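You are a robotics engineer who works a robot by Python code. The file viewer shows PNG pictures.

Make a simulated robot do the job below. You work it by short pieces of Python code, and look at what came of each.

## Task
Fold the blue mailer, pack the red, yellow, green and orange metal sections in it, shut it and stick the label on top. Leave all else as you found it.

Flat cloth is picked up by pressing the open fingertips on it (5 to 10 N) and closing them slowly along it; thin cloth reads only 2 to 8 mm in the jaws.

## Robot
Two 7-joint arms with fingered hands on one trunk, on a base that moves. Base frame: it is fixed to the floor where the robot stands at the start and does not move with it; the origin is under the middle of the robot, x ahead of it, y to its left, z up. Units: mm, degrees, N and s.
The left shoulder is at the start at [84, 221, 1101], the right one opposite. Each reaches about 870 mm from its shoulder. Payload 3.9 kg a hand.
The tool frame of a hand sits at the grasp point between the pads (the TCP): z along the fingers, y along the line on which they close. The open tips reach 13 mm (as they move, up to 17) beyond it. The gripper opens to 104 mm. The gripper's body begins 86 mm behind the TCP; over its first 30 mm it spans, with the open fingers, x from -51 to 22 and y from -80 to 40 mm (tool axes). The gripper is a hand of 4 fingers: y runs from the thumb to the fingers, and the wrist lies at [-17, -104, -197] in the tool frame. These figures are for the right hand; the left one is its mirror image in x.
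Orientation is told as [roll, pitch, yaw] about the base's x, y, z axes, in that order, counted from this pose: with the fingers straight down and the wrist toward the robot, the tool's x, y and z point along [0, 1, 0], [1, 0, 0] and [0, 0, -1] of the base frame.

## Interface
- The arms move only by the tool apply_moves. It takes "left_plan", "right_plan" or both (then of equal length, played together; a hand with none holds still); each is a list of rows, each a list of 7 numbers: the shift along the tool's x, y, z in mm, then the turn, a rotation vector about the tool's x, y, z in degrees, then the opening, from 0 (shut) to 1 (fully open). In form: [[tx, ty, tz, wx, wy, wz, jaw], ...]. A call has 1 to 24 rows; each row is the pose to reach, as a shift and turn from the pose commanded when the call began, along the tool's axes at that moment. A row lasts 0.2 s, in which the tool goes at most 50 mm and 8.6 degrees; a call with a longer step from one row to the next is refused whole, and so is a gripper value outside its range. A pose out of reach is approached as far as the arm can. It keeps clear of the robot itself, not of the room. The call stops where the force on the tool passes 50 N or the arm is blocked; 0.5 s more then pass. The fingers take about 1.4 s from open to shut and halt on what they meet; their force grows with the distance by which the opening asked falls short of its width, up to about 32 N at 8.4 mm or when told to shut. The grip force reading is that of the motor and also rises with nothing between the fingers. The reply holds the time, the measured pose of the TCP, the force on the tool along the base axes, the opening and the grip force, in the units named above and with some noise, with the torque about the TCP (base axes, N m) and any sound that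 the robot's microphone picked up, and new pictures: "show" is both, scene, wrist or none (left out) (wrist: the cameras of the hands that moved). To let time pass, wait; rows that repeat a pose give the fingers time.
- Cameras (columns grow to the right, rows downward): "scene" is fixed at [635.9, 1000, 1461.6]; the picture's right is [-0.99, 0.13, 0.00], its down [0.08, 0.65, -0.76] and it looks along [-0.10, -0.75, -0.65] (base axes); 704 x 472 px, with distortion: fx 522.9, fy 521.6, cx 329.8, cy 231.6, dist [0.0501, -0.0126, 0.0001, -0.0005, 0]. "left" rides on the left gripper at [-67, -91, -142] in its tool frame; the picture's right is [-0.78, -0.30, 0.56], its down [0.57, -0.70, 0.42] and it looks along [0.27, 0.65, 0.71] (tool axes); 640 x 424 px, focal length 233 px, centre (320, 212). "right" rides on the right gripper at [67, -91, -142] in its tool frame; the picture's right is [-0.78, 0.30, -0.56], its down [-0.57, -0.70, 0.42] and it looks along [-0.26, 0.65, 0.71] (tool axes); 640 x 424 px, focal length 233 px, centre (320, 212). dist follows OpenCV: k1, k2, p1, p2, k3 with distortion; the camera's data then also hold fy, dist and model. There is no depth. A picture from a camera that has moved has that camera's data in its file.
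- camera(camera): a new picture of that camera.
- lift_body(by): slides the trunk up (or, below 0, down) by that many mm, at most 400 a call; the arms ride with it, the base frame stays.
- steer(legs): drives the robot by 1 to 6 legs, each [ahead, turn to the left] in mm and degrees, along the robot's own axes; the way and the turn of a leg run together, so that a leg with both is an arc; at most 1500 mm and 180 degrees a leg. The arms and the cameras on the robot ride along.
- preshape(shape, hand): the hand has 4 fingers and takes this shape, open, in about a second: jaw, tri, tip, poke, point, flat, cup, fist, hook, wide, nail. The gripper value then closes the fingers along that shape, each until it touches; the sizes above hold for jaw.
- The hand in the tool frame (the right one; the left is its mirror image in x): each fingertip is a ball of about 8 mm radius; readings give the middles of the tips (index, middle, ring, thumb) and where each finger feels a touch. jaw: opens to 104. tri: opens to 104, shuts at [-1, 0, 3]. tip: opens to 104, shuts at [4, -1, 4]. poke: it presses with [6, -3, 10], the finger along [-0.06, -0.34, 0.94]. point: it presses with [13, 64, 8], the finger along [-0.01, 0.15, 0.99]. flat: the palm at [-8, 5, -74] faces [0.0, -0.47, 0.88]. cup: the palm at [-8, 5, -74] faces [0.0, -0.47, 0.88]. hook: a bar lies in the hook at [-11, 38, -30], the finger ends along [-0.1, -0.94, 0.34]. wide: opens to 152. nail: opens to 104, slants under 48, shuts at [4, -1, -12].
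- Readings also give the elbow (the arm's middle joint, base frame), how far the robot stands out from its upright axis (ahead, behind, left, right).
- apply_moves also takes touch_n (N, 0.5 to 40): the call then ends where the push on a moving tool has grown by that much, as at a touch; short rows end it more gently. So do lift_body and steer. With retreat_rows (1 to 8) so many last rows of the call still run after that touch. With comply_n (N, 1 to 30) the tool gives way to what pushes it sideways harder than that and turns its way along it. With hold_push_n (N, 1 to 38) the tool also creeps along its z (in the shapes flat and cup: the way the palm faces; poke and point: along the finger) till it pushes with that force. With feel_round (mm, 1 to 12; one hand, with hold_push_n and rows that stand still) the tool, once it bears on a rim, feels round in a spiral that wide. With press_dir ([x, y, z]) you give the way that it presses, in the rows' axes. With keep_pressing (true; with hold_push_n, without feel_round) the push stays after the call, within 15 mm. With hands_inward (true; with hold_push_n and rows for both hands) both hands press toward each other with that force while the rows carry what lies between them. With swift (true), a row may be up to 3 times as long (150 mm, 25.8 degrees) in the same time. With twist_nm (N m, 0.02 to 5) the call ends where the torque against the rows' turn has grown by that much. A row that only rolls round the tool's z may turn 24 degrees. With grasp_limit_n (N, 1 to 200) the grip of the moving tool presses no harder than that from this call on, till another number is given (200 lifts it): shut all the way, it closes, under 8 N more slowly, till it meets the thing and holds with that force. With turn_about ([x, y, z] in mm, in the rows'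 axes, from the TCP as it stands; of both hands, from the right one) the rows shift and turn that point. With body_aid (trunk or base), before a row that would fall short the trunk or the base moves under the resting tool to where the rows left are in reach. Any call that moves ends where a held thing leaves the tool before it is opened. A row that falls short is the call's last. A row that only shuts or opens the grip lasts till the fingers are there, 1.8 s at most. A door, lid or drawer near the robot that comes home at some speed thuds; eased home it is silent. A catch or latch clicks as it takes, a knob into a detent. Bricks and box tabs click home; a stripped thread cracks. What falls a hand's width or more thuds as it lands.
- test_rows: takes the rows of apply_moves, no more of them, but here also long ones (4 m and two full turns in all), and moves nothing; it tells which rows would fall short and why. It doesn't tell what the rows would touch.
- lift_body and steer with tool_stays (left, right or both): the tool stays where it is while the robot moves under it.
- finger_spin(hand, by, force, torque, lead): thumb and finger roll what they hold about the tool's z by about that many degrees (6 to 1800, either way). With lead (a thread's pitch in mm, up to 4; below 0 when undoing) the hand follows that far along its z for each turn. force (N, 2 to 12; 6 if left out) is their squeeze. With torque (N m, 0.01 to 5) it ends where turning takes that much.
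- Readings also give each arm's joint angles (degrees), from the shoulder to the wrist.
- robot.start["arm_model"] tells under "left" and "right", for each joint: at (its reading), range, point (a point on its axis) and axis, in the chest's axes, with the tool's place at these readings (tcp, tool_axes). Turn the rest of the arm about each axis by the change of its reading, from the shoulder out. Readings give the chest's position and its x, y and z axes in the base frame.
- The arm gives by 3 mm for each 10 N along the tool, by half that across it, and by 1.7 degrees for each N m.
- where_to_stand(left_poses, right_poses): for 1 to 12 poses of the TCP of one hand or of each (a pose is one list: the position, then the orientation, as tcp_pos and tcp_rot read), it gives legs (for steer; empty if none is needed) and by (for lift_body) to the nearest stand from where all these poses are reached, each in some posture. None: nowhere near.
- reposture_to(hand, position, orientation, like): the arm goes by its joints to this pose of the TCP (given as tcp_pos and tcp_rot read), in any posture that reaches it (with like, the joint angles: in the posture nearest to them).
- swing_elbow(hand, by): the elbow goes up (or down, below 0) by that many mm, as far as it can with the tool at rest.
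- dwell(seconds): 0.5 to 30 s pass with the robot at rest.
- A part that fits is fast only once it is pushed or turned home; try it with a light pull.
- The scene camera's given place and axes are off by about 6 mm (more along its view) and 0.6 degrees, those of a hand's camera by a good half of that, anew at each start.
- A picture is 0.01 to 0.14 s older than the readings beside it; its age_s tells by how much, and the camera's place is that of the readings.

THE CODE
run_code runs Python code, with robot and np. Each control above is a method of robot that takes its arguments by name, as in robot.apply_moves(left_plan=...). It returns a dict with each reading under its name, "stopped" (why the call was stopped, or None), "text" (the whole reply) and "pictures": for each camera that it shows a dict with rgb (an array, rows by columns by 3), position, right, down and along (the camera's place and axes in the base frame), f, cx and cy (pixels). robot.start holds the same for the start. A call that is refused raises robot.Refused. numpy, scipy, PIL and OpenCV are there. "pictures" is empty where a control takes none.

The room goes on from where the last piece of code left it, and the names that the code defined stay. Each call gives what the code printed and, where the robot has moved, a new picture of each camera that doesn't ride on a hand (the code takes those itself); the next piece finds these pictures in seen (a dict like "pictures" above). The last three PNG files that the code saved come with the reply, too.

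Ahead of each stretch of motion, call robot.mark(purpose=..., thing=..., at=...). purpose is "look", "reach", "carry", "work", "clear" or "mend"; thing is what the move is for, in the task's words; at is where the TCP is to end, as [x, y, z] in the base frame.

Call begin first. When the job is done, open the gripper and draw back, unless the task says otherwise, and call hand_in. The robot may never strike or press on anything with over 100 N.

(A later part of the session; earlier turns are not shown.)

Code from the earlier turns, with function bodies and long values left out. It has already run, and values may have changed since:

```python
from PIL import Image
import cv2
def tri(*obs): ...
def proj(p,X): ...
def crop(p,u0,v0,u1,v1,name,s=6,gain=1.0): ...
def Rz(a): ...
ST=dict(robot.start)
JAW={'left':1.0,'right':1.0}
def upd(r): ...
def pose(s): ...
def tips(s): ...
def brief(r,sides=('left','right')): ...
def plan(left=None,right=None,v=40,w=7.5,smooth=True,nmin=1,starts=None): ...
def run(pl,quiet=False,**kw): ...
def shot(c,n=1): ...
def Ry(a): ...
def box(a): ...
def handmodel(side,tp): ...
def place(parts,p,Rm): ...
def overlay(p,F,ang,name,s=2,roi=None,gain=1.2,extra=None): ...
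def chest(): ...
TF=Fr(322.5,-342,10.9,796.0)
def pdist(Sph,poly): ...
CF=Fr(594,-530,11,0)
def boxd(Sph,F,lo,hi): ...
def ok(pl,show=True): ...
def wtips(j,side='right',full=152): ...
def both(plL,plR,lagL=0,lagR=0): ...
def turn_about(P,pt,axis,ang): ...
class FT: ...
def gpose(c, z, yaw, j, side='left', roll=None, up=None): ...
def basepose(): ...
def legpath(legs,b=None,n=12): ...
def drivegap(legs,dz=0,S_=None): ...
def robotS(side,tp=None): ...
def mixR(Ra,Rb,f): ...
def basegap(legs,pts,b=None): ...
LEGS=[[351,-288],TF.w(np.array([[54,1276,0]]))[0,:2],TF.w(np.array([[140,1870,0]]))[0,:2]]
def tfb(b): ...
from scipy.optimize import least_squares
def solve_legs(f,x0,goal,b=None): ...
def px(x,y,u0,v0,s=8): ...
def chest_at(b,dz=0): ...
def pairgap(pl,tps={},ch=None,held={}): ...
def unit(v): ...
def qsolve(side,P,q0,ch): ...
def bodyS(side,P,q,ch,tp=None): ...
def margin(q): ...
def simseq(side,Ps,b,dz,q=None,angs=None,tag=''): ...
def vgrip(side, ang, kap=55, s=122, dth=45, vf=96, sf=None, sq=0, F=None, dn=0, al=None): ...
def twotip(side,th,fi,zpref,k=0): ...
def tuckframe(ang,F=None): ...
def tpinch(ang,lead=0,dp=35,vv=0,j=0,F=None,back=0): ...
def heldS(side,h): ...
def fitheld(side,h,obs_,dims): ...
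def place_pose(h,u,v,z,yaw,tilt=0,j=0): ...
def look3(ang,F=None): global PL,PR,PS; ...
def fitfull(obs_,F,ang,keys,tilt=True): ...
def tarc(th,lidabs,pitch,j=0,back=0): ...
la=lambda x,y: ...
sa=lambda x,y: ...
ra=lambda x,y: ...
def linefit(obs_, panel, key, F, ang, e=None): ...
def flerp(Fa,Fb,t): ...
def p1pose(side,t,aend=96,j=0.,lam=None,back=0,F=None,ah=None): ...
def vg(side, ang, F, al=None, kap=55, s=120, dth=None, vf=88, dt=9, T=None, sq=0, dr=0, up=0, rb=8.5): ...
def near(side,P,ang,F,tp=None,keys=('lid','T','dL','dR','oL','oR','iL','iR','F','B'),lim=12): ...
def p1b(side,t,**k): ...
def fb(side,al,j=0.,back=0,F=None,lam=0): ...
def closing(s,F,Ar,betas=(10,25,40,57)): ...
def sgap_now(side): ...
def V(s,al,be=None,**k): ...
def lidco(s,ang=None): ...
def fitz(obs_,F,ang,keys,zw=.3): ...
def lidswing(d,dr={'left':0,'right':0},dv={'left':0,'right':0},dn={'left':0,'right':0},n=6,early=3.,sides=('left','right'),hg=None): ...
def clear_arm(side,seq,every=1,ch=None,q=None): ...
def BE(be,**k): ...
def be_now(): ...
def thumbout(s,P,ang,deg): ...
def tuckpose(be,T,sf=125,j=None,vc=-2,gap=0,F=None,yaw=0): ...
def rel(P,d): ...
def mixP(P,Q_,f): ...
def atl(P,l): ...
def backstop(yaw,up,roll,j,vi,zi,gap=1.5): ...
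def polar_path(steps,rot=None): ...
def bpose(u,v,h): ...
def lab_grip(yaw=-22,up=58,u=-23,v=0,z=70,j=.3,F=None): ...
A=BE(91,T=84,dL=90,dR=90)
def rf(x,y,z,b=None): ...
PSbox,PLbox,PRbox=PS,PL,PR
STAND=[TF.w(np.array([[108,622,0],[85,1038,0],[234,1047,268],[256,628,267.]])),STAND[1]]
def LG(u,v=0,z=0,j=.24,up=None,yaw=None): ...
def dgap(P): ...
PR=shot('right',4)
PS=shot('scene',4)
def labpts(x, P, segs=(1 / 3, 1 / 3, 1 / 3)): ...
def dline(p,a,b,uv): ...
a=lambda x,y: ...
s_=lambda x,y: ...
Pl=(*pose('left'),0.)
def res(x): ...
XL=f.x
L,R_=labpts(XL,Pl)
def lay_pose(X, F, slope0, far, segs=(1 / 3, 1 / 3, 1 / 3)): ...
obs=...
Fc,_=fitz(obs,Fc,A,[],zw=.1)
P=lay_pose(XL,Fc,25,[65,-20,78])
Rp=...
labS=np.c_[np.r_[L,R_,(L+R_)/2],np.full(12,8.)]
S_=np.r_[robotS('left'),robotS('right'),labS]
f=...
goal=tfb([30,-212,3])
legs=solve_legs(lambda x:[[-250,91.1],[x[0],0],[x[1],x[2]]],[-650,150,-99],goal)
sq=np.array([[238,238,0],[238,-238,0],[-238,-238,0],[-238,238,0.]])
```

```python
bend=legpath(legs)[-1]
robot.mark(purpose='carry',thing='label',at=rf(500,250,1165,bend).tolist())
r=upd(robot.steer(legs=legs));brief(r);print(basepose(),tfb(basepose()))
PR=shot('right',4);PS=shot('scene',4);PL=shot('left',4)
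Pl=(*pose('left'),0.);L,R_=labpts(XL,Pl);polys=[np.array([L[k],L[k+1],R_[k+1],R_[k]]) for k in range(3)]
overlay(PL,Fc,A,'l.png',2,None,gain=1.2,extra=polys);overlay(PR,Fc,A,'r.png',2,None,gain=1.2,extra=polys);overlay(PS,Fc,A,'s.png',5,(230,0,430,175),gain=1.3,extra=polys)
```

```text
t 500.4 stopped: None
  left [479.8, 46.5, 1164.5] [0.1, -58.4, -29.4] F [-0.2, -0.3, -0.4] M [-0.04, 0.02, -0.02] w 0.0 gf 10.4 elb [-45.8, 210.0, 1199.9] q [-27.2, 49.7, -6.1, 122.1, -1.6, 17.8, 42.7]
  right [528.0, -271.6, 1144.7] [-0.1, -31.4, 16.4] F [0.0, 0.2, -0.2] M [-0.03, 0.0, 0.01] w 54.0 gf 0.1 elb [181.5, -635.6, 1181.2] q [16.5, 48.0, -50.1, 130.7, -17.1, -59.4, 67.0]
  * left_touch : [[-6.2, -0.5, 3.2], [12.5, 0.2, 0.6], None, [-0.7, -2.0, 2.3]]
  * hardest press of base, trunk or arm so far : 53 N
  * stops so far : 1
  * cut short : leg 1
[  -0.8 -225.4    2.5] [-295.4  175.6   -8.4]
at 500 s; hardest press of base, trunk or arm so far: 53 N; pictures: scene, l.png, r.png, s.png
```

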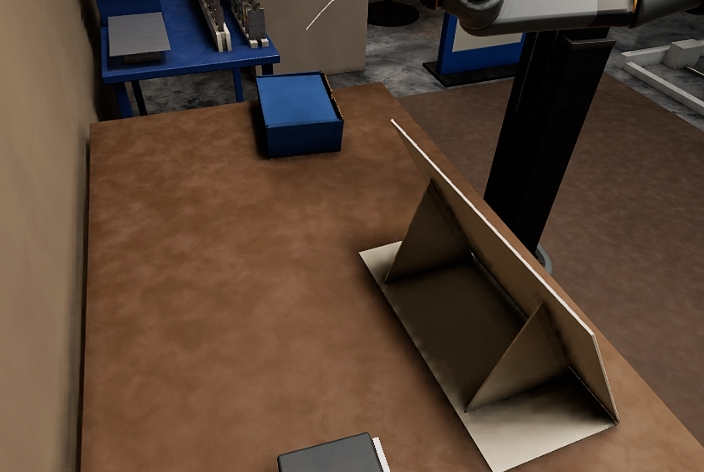

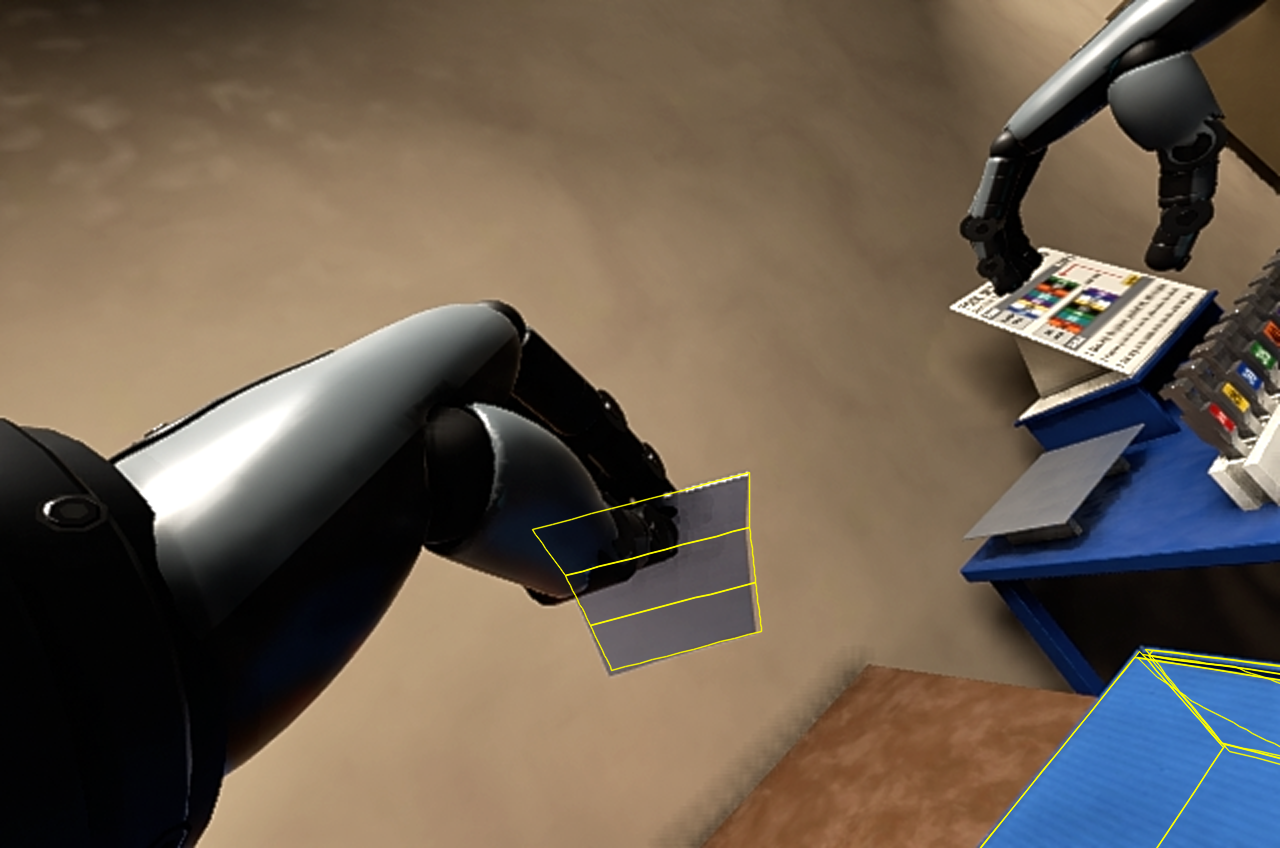

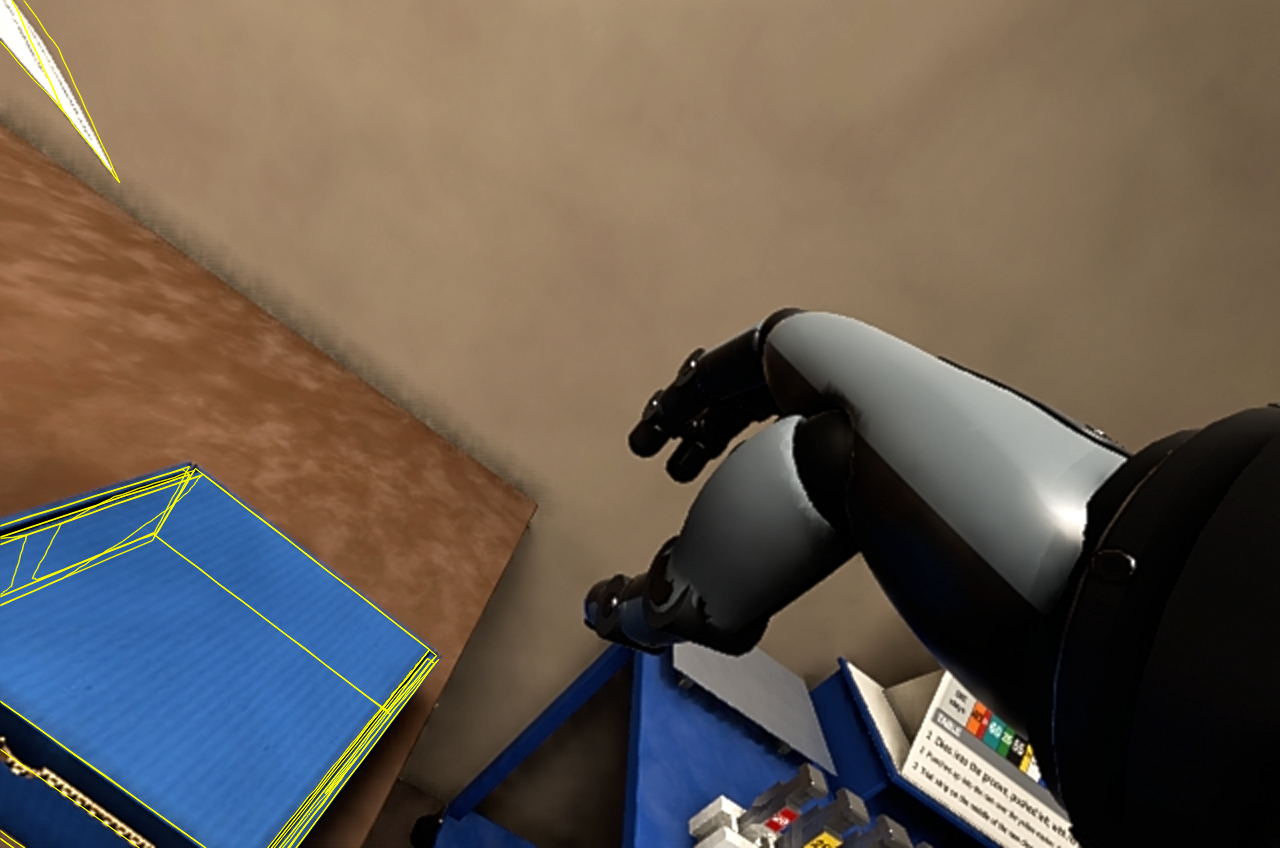

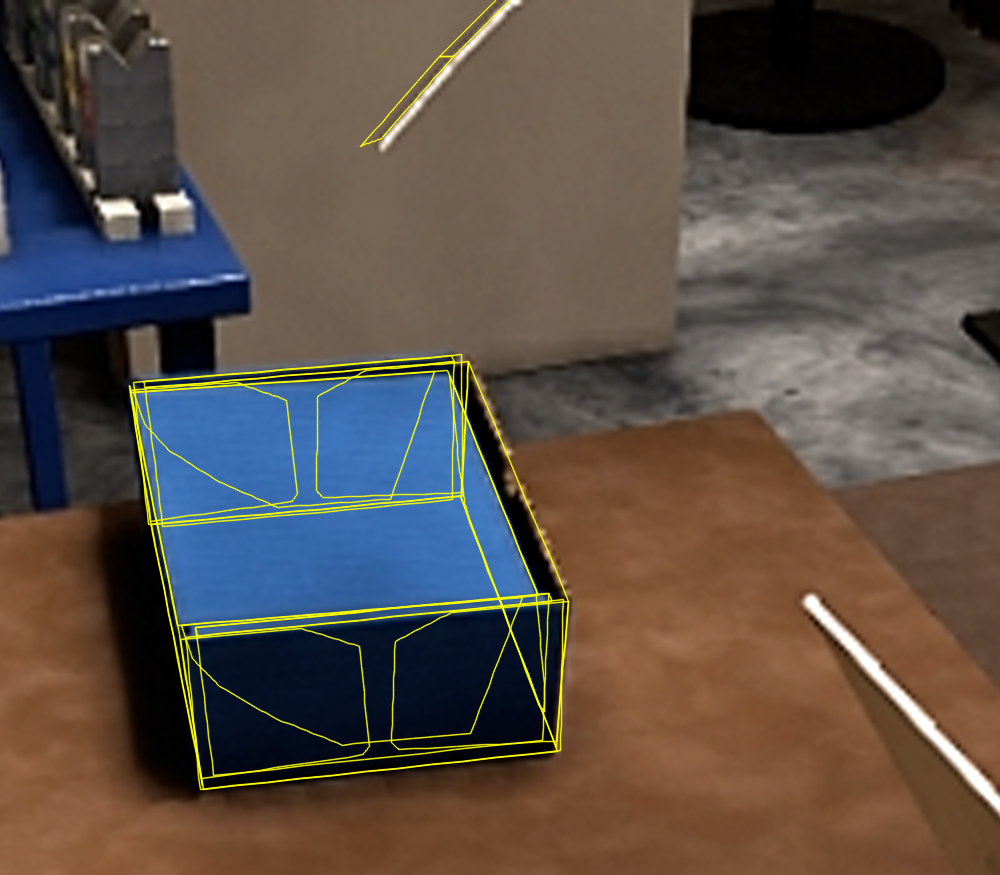

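```python
print(r['text'])
d=np.abs(PS['rgb'].astype(float)-PSbox['rgb'].astype(float)).mean(2)
Image.fromarray(np.clip(cv2.resize(d,None,fx=1.5,fy=1.5)*4,0,255).astype(np.uint8)).save('d.png')
```

```text
clock: 500.4
left_tcp_pos: [479.8, 46.5, 1164.5]
left_tcp_rot: [0.1, -58.4, -29.4]
left_ft_force: [-0.2, -0.3, -0.4]
left_moment: [-0.04, 0.02, -0.02]
left_grip_width: 0.0
left_finger_force: 10.4
left_shape: wide
left_fingertips: [[-6.6, 4.0, 4.4], [10.7, 4.8, 2.1], [30.1, 2.2, -0.9], [0.6, -6.5, 3.4]]
left_touch: [[-6.2, -0.5, 3.2], [12.5, 0.2, 0.6], -, [-0.7, -2.0, 2.3]]
left_joint angles: [-27.2, 49.7, -6.1, 122.1, -1.6, 17.8, 42.7]
left_elbow: [-45.8, 210.0, 1199.9]
right_tcp_pos: [528.0, -271.6, 1144.7]
right_tcp_rot: [-0.1, -31.4, 16.4]
right_ft_force: [0.0, 0.2, -0.2]
right_moment: [-0.03, 0.0, 0.01]
right_grip_width: 54.0
right_finger_force: 0.1
right_shape: wide
right_fingertips: [[11.3, 33.4, 4.2], [-11.2, 35.0, 3.0], [-33.0, 34.5, -0.1], [-0.4, -35.9, 2.8]]
right_joint angles: [16.5, 48.0, -50.1, 130.7, -17.1, -59.4, 67.0]
right_elbow: [181.5, -635.6, 1181.2]
trunk travel left (down, up): [-827.0, 113.0]
robot x, y, heading: [-0.8, -225.4, 2.5]
stands out: [580.0, 237.0, 515.0, 493.0]
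chest position: [-4.3, -226.8, 1378.1]
chest axes: [[0.999, 0.0445, 0.0002], [-0.0445, 0.999, -0.0003], [-0.0002, 0.0003, 1.0]]
hardest press of base, trunk or arm so far: 53 N
stops so far: 1
cut short: leg 1
at 500 s; hardest press of base, trunk or arm so far: 53 N; pictures: d.png
```

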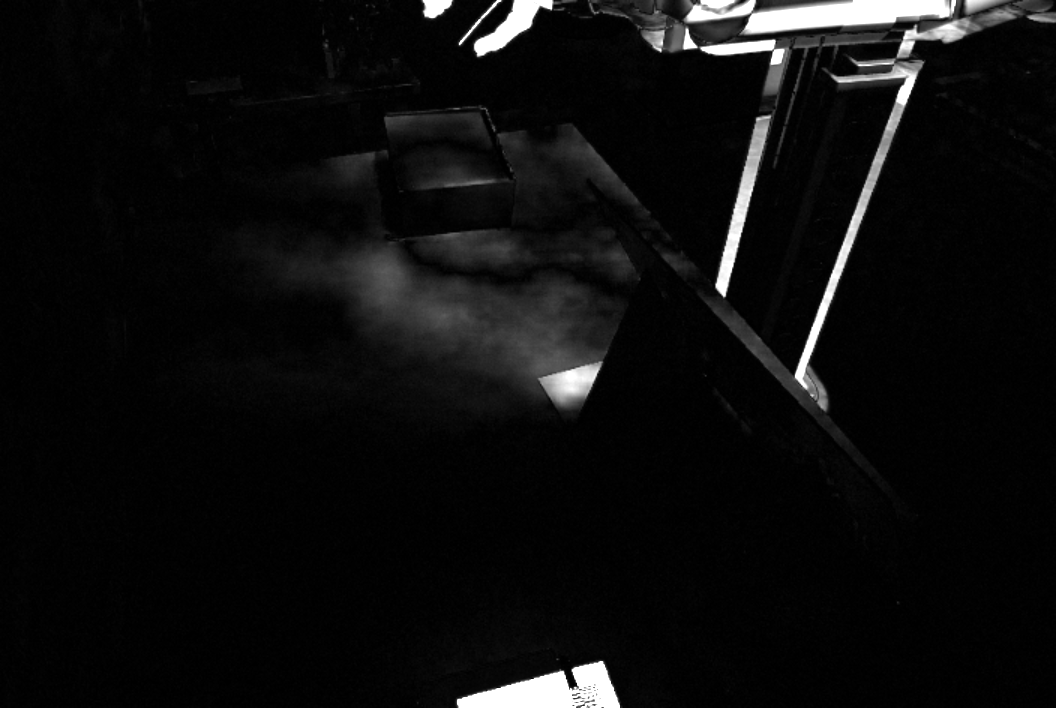

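```python
ZL=80.
Pre=lay_pose(XL,Fc,28,[62,-20,ZL+16])
RY=70
def rpress(u,z,v=-20,j=.25,yaw=None): return gpose(Fc.w(np.array([u,v,0.]))[:2],Fc.o[2]+z,Fc.th+(RY if yaw is None else yaw),j,'right')
Rh=rpress(52,ZL+62,-30)
Pl=(*pose('left'),0.);Pr=(*pose('right'),JAW['right'])
wl=[(Pre[0]*.6+Pl[0]*.4+[-8,8,12],mixR(Pl[1],Pre[1],.65),0.),Pre]
wr=[(Rh[0]*.55+Pr[0]*.45+[5,-22,10],mixR(Pr[1],Rh[1],.6),.28),Rh]
pl=plan(left=wl,right=wr,v=30,w=6);print(len(pl['left']),pairgap(pl),ok(pl))
for s in pl: o,q=clear_arm(s,pl[s],2);print(s,o,q.round())
print(Fc.l(Pre[0]).round(),Fc.l(Rh[0]+wtips(.25)@Rh[1].T).round().tolist())
def labgap(Pl,Pr):
    L,R_=labpts(XL,Pl);H=np.concatenate(list(place(handmodel('right',wtips(Pr[2])),Pr[0],Pr[1]).values()));return round(float(min(pdist(H,np.array([L[k],L[k+1],R_[k+1],R_[k]])).min() for k in range(3))))
print([labgap(a_,b_) for a_,b_ in zip(pl['left'],pl['right'])])
q2,e2,_=qsolve('right',rpress(45,ZL+8),q,chest());print(q2.round(),e2)
```

```text
14 [276, 272, 255, 231, 206, 182, 158, 134, 109, 84, 63, 48, 41, 38] True
left [(0, 197, 296, 21, 0), (2, 198, 274, 23, 0), (4, 209, 237, 27, 0), (6, 228, 201, 34, 0), (8, 252, 166, 33, 0), (10, 281, 124, 25, 0), (12, 309, 85, 19, 0), (13, 315, 78, 18, 0)] [-10.  -5. -21.  75.  -1.  37.  10.]
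right [(0, 576, 320, 13, 0), (2, 576, 304, 16, 0), (4, 559, 277, 22, 0), (6, 541, 250, 29, 0), (8, 521, 220, 39, 0), (10, 493, 177, 56, 0), (12, 467, 138, 50, 0), (13, 462, 130, 46, 0)] [ 66.  23. -79.  60. 100. -40. -33.]
[-20. -19. 160.] [[47.0, 0.0, 143.0], [66.0, -6.0, 140.0], [85.0, -13.0, 143.0], [37.0, -53.0, 143.0]]
[258, 253, 234, 209, 184, 158, 133, 109, 83, 54, 30, 21, 11, 10]
[ 62.  14. -78.  46. 101. -39. -42.] 0.15703461221319662
at 500 s; hardest press of base, trunk or arm so far: 53 N; pictures: scene
```

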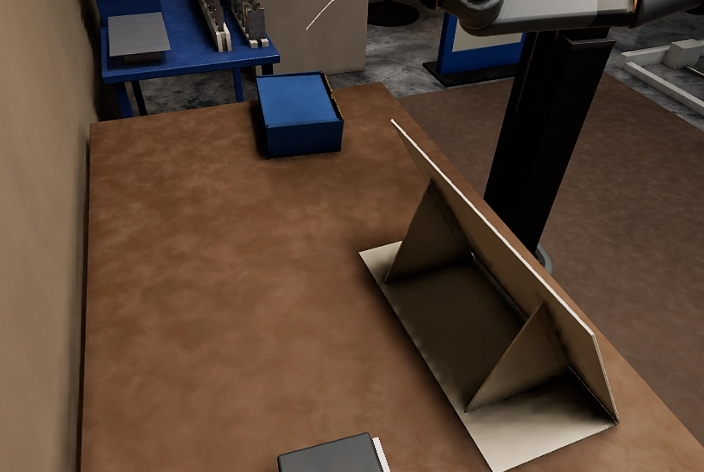

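```python
Rh=rpress(58,ZL+82,-40)
wr=[(Rh[0]*.55+Pr[0]*.45+[5,-22,10],mixR(Pr[1],Rh[1],.6),.28),Rh]
pl=plan(left=wl,right=wr,v=28,w=6);assert ok(pl)
g=[labgap(a_,b_) for a_,b_ in zip(pl['left'],pl['right'])];print(g,pairgap(pl));assert min(g)>20
robot.mark(purpose='carry',thing='label',at=Pre[0].tolist())
r=run(pl);assert not r['stopped']
print('err',(Fc.l(pose('left')[0])-Fc.l(Pre[0])).round(1),(Fc.l(pose('right')[0])-Fc.l(Rh[0])).round(1))
def looklab(show=True):
    global PR,PS,PL
    PR=shot('right',4);PS=shot('scene',4);PL=shot('left',4)
    L,R_=labpts(XL,(*pose('left'),0.));polys=[np.array([L[k],L[k+1],R_[k+1],R_[k]]) for k in range(3)] if show else []
    polys+=[Fc.w(np.array([[62,19,ZL],[62,-59,ZL],[-55,-59,ZL-2.5],[-55,19,ZL-2.5]])),Fc.w(box(A)['lid']+[0,0,1.5])]
    overlay(PL,Fc,None,'l.png',3,(200,100,640,424),gain=1.2,extra=polys);overlay(PR,Fc,None,'r.png',2,None,gain=1.0,extra=polys);overlay(PS,Fc,None,'s.png',7,(235,20,395,170),gain=1.2,extra=polys)
looklab()
```

```text
[258, 254, 236, 212, 188, 164, 140, 117, 94, 68, 47, 39, 32, 29] [276, 272, 256, 233, 210, 187, 164, 141, 118, 94, 73, 57, 47, 45]
t 503.5 stopped: None
  left [550.4, -150.0, 954.6] [-38.2, -62.9, 17.3] F [-0.3, 0.5, 1.1] M [-0.03, 0.0, 0.02] w 0.0 gf 10.1 elb [39.4, -28.0, 1086.7] q [-9.1, -2.4, -23.8, 75.9, 5.2, 36.2, 6.3]
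  right [624.6, -163.6, 961.9] [4.0, 0.6, 73.9] F [-0.6, -0.3, -0.6] M [0.0, -0.02, -0.01] w 38.8 gf 0.1 elb [361.9, -472.6, 1276.6] q [64.4, 24.5, -74.1, 61.8, 96.1, -43.7, -32.4]
  * left_touch : [[-6.7, -1.0, 2.9], [11.7, -0.6, 1.0], None, [-0.3, -1.5, 2.4]]
  * left joints allow a turn about the tool's z of : [160.0, -10.0]
  * right joints allow a turn about the tool's z of : [10.0, -20.0]
  * hardest press of base, trunk or arm so far : 53 N
  * stops so far : 1
err [0.4 1.2 1.3] [1.4 2.  2.4]
at 503 s; hardest press of base, trunk or arm so far: 53 N; pictures: scene, l.png, r.png, s.png
```

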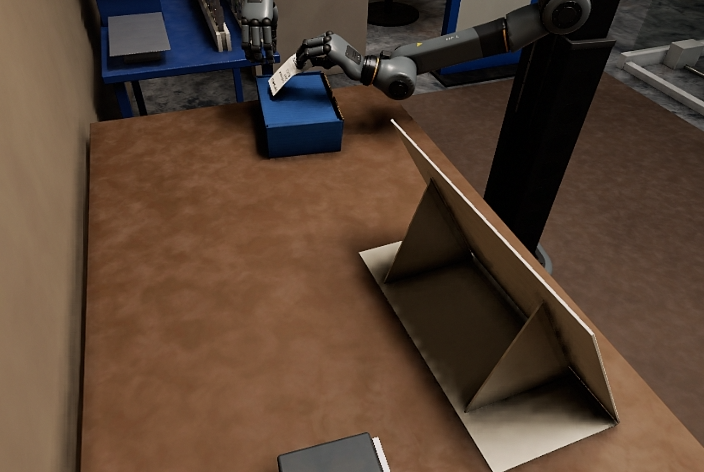

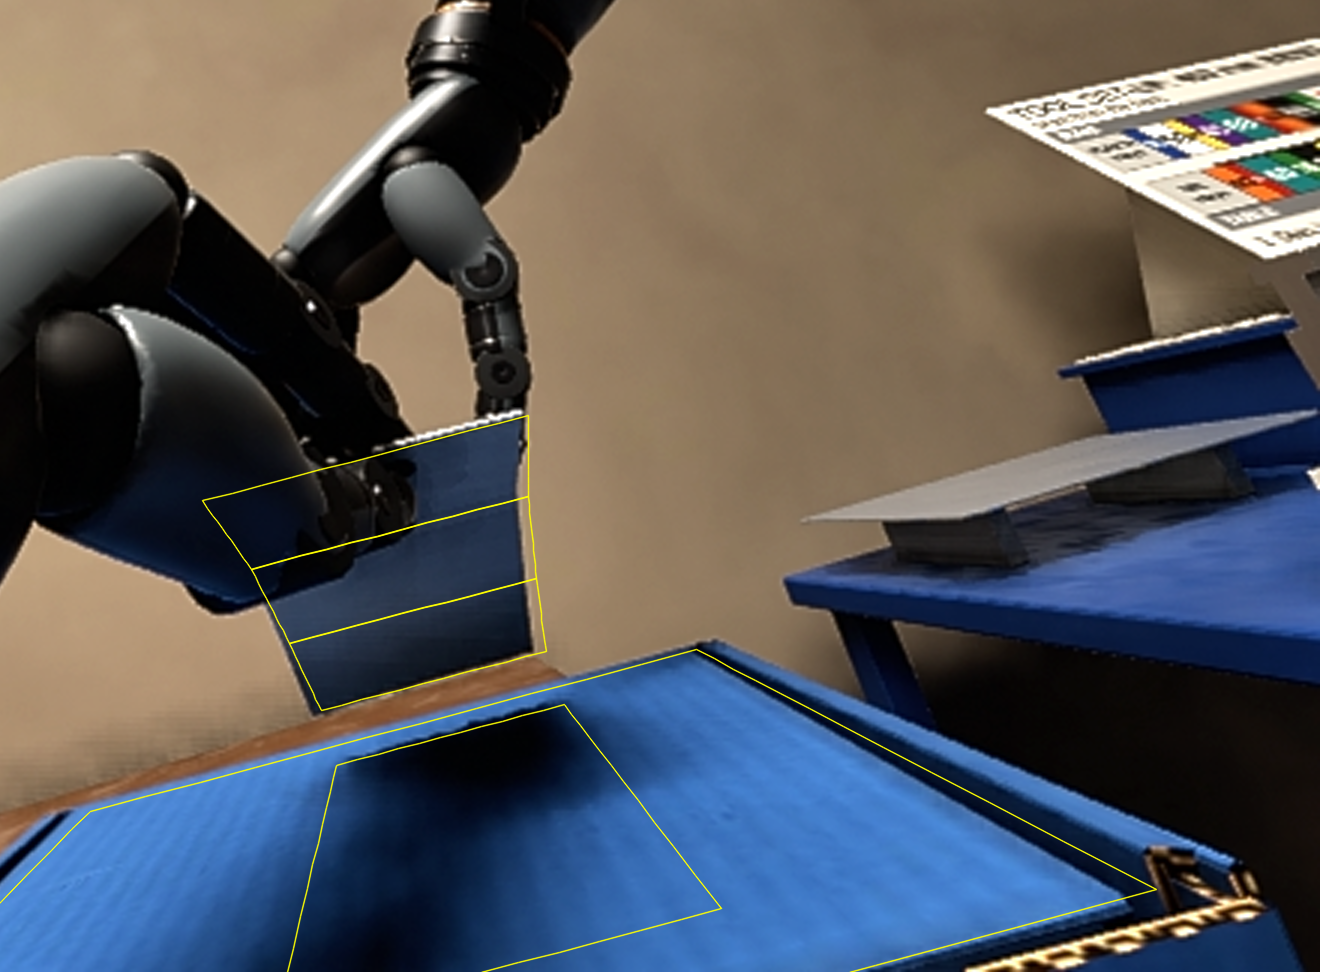

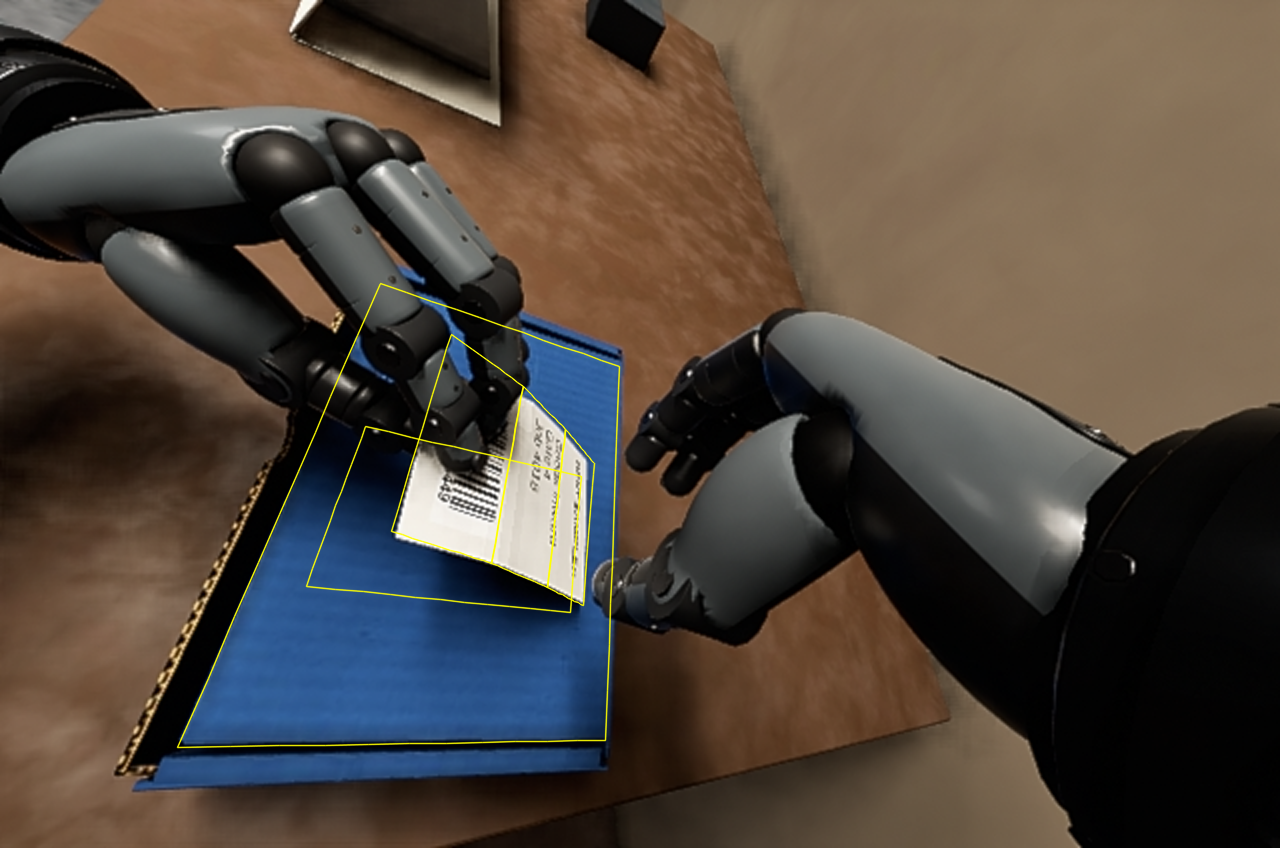

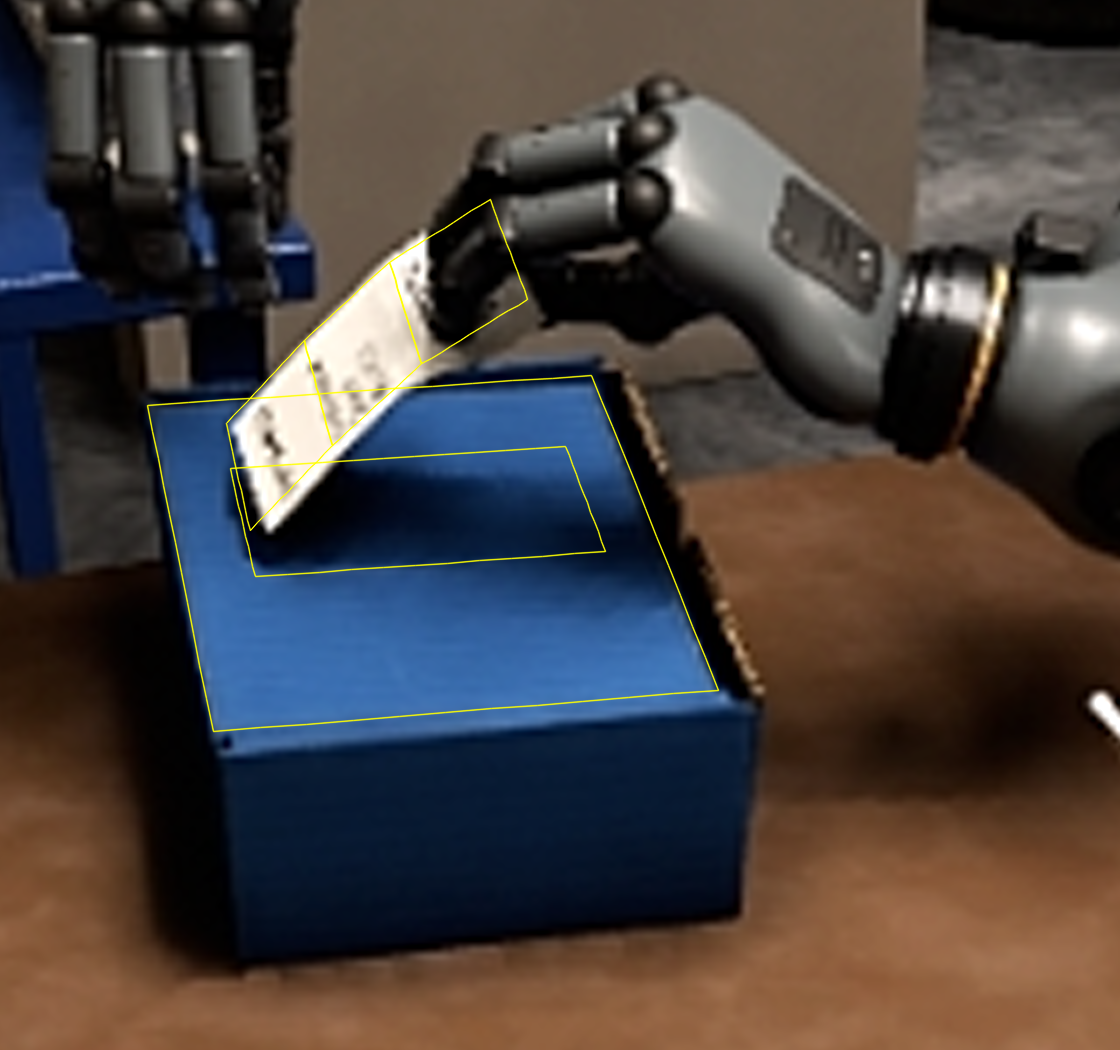

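```python
crop(PR,180,180,330,320,'r.png',8,1.0);crop(PL,270,220,450,350,'l.png',7,1.6)
```

```text
at 503 s; hardest press of base, trunk or arm so far: 53 N; pictures: r.png, l.png
```

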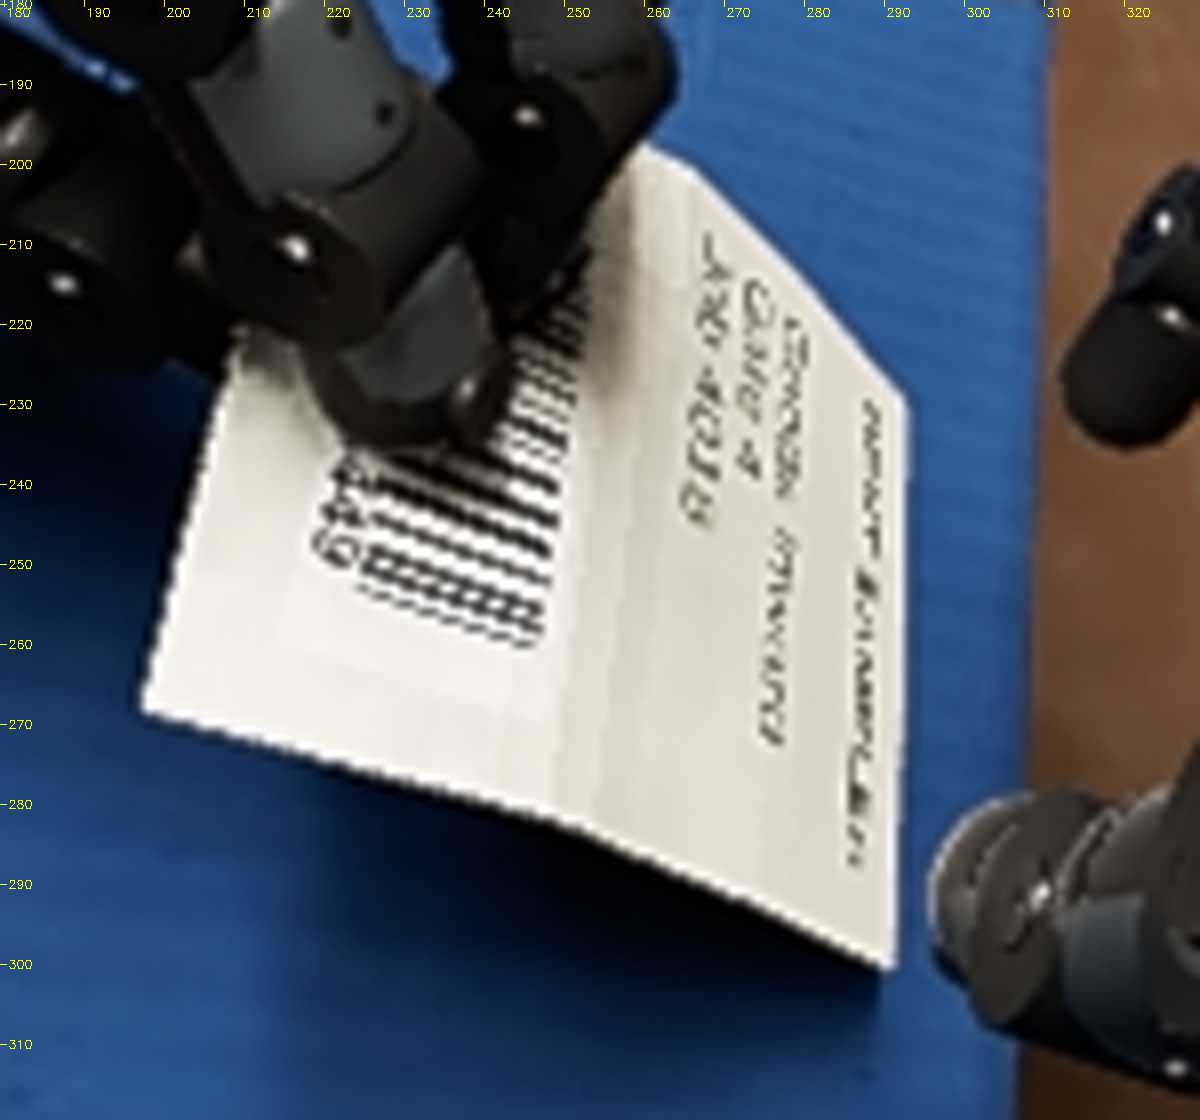

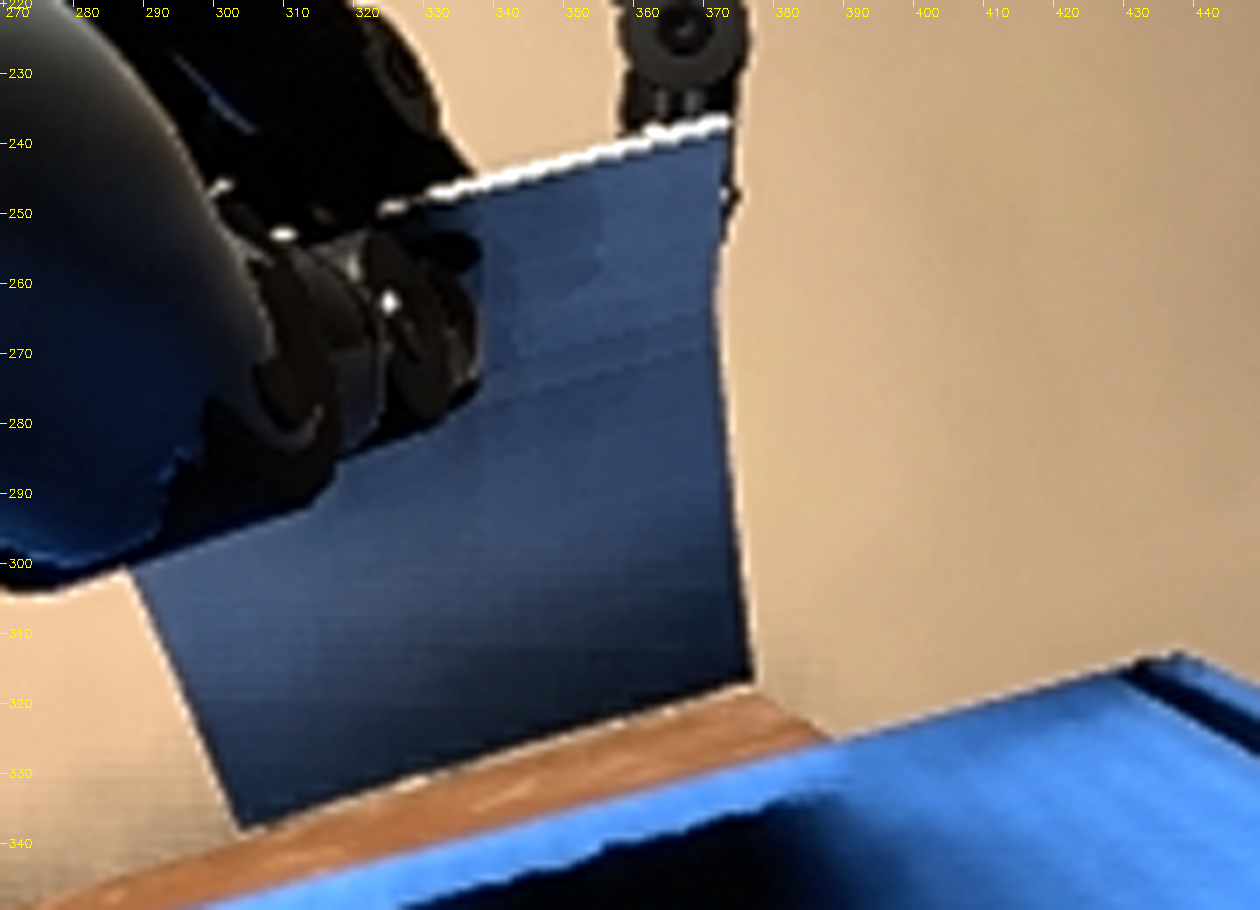

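```python
a=lambda x,y:(PL,*px(x,y,270,220,7));b=lambda x,y:(PR,*px(x,y,180,180,8));a3=lambda x,y:(PL,*px(x,y,200,100,3));b2=lambda x,y:(PR,*px(x,y,0,0,2));s7=lambda x,y:(PS,*px(x,y,235,20,7))
Cn={}
for nm,o in [('FR',(a(728,122),b(142,712))),('K1R',(a(714,300),b(560,826))),('BR',(a(753,683),b(895,970))),('BL',(a(243,830),b(906,398))),('lidBR',(a(1125,672),b2(607,741))),('lidFR',(a3(1130,905),b2(178,745))),('lidBL',(a3(68,813),b2(622,362)))]:
    x,e=tri(*o);Cn[nm]=Fc.l(x);print(nm,Fc.l(x).round(1),e)
L,R_=labpts(XL,(*pose('left'),0.));print(Fc.l(R_).round(1).tolist(),Fc.l(L).round(1).tolist());print(Fc.l(tips('left')).round(1).tolist())
```

```text
FR [-29.5 -58.5 167.9] [1.4, 1.4]
K1R [  6.2 -57.7 151. ] [1.7, 1.7]
BR [ 62.2 -55.3  97.2] [1.5, 1.5]
BL [57.6 21.8 97.1] [0.3, 0.3]
lidBR [  86.  -113.6   80.1] [0.7, 0.7]
lidFR [ -73.6 -111.9   75.1] [1.7, 1.7]
lidBL [ 87.3 121.5  79.3] [1.9, 1.9]
[[-31.3, -58.0, 167.1], [3.2, -58.1, 148.7], [33.5, -58.2, 123.8], [62.0, -58.3, 97.0]] [[-30.9, 20.5, 167.4], [3.6, 20.4, 148.9], [33.9, 20.3, 124.0], [62.4, 20.2, 97.2]]
[[-16.5, -24.8, 164.7], [-11.3, -8.4, 163.0], [-8.8, 10.1, 154.7], [-21.9, -19.1, 153.6]]
at 503 s; hardest press of base, trunk or arm so far: 53 N; pictures: none, as the robot has not moved
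```

```python
def zlid(u): return 77.8+(u-6)*5/160
Pl=(*pose('left'),0.);far=Fc.w((Cn['BR']+Cn['BL'])/2);pin=lambda P:P[0]+P[1]@[0,-.8,2.5]
P1=turn_about(Pl,far,[0,0,1],-2.6);P1=(P1[0]+Fc.w(np.array([63.5,-17.5,zlid(63.5)+.3]))-far,P1[1],0.)
p1=Fc.l(pin(P1));span=np.hypot(63.5-p1[0],p1[2]-zlid(63.5));print(p1.round(1),span)
vax=Fc.R[:,1];wl=[rel(P1,[-.5,0,7]),P1]
for hh,dp,ex in[(50,1,.6),(39,4,.6),(27,7.5,-.6)]:
    tgt=Fc.w(np.array([63.5-np.sqrt((span+ex)**2-hh**2),p1[1],zlid(63.5)+hh]));Q_=turn_about(P1,pin(P1),vax,dp);wl.append((Q_[0]+tgt-pin(Q_),Q_[1],0.))
A=BE(91.8,T=84,dL=90,dR=90)
for P in wl: print(Fc.l(pin(P)).round(1),near('left',P,A,Fc,tp=ST['left_fingertips'],lim=22)[:3])
def rpress(u,gap,v=-20,j=.25,yaw=RY): return gpose(Fc.w(np.array([u,v,0.]))[:2],Fc.o[2]+zlid(u)+8.5+gap,Fc.th+yaw,j,'right',roll=-.5,up=-1.2)
Rh=rpress(49,26);print(Fc.l(Rh[0]+wtips(.25)@Rh[1].T).round(1).tolist())
pll=plan(left=wl,v=7,w=2);plr=plan(right=[Rh],v=10,w=3);n=len(pll['left'])
pl=both(pll,plr,lagR=max(0,n-len(plr['right'])));print(n,pairgap(pl),ok(pl));print(clear_arm('left',pl['left'],2)[0],clear_arm('right',pl['right'],4)[0])
```

```text
[-14.3 -15.8 142.1] 99.77051476891918
[-14.8 -15.8 149.1] []
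[-14.3 -15.8 142.1] []
[-23.5 -15.8 129.6] []
[-29.  -15.8 118.6] [(20, 'thumb', 'F')]
[-31.9 -15.8 106.6] [(13, 'thumb', 'F'), (17, 'ring', 'lid'), (17, 'thumb', 'T')]
[[44.0, 10.1, 113.2], [63.0, 3.5, 112.5], [82.3, -3.4, 116.7], [33.9, -43.3, 115.3]]
12 [46, 45, 44, 44, 46, 48, 50, 50, 49, 49, 47, 46] True
[(0, 313, 79, 21, 0), (2, 304, 73, 23, 0), (4, 299, 61, 24, 0), (6, 298, 54, 24, 0), (8, 298, 53, 23, 0), (10, 299, 53, 23, 0), (11, 299, 53, 23, 0)] [(0, 470, 153, 48, 0), (4, 470, 153, 48, 0), (8, 460, 123, 45, 0), (11, 453, 102, 43, 0)]
at 503 s; hardest press of base, trunk or arm so far: 53 N; pictures: scene
```

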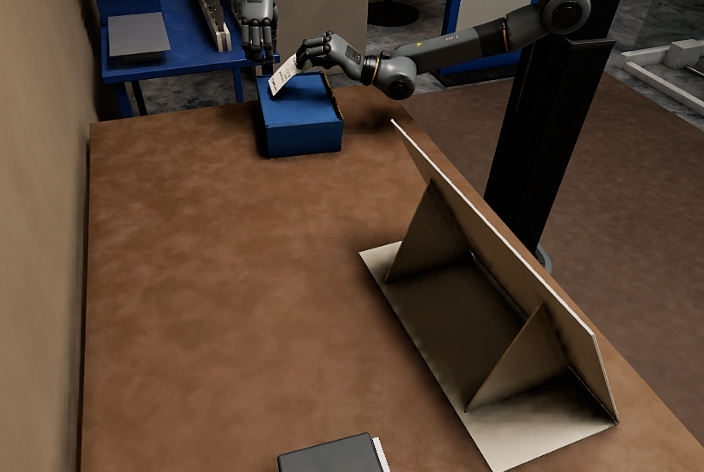

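```python
robot.mark(purpose='carry',thing='label',at=wl[-1][0].tolist())
r=run(pl);assert not r['stopped']
print('err',(Fc.l(pose('left')[0])-Fc.l(wl[-1][0])).round(1),Fc.l(tips('right')).round(1).tolist())
def looklab():
    global PR,PS,PL
    PR=shot('right',4);PS=shot('scene',4);PL=shot('left',4)
    polys=[Fc.w(np.array([[u,v,zlid(u)] for u,v in[(63.5,22),(63.5,-56.5),(-54,-56.5),(-54,22)]])),Fc.w(np.array([[u,v,zlid(u)] for u,v in[(86.5,118),(86.5,-113),(-74,-113),(-74,118)]]))]
    overlay(PL,Fc,None,'l.png',3,(200,100,640,424),gain=1.3,extra=polys);overlay(PR,Fc,None,'r.png',3,(0,80,420,424),gain=1.0,extra=polys);overlay(PS,Fc,None,'s.png',7,(235,20,395,170),gain=1.2,extra=polys)
looklab()
```

```text
t 506.8 stopped: None
  left [536.1, -151.2, 901.5] [-35.8, -55.7, 13.0] F [0.0, 0.7, 0.3] M [0.02, -0.02, 0.01] w 0.0 gf 10.2 elb [40.5, -18.2, 1086.6] q [-8.2, -0.5, -24.9, 70.5, 6.8, 34.6, 9.7]
  right [612.3, -148.5, 912.2] [-0.6, 0.8, 73.7] F [-0.3, 0.5, -0.6] M [0.01, 0.03, -0.01] w 38.8 gf 0.1 elb [353.1, -457.4, 1254.7] q [62.2, 20.5, -80.4, 60.0, 89.4, -34.8, -28.8]
  * left_touch : [[-7.1, -0.9, 3.3], [11.6, -0.3, 0.9], None, [0.1, -1.9, 2.6]]
  * left joints allow a turn about the tool's z of : [310.0, -10.0]
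  * right joints allow a turn about the tool's z of : [0.0, -20.0]
  * hardest press of base, trunk or arm so far : 53 N
  * stops so far : 1
err [-0.6 -3.1 -0.6] [[42.7, 7.4, 114.3], [61.1, 1.6, 114.0], [81.2, -4.9, 118.4], [32.5, -46.2, 115.7]]
at 507 s; hardest press of base, trunk or arm so far: 53 N; pictures: scene, l.png, r.png, s.png
```

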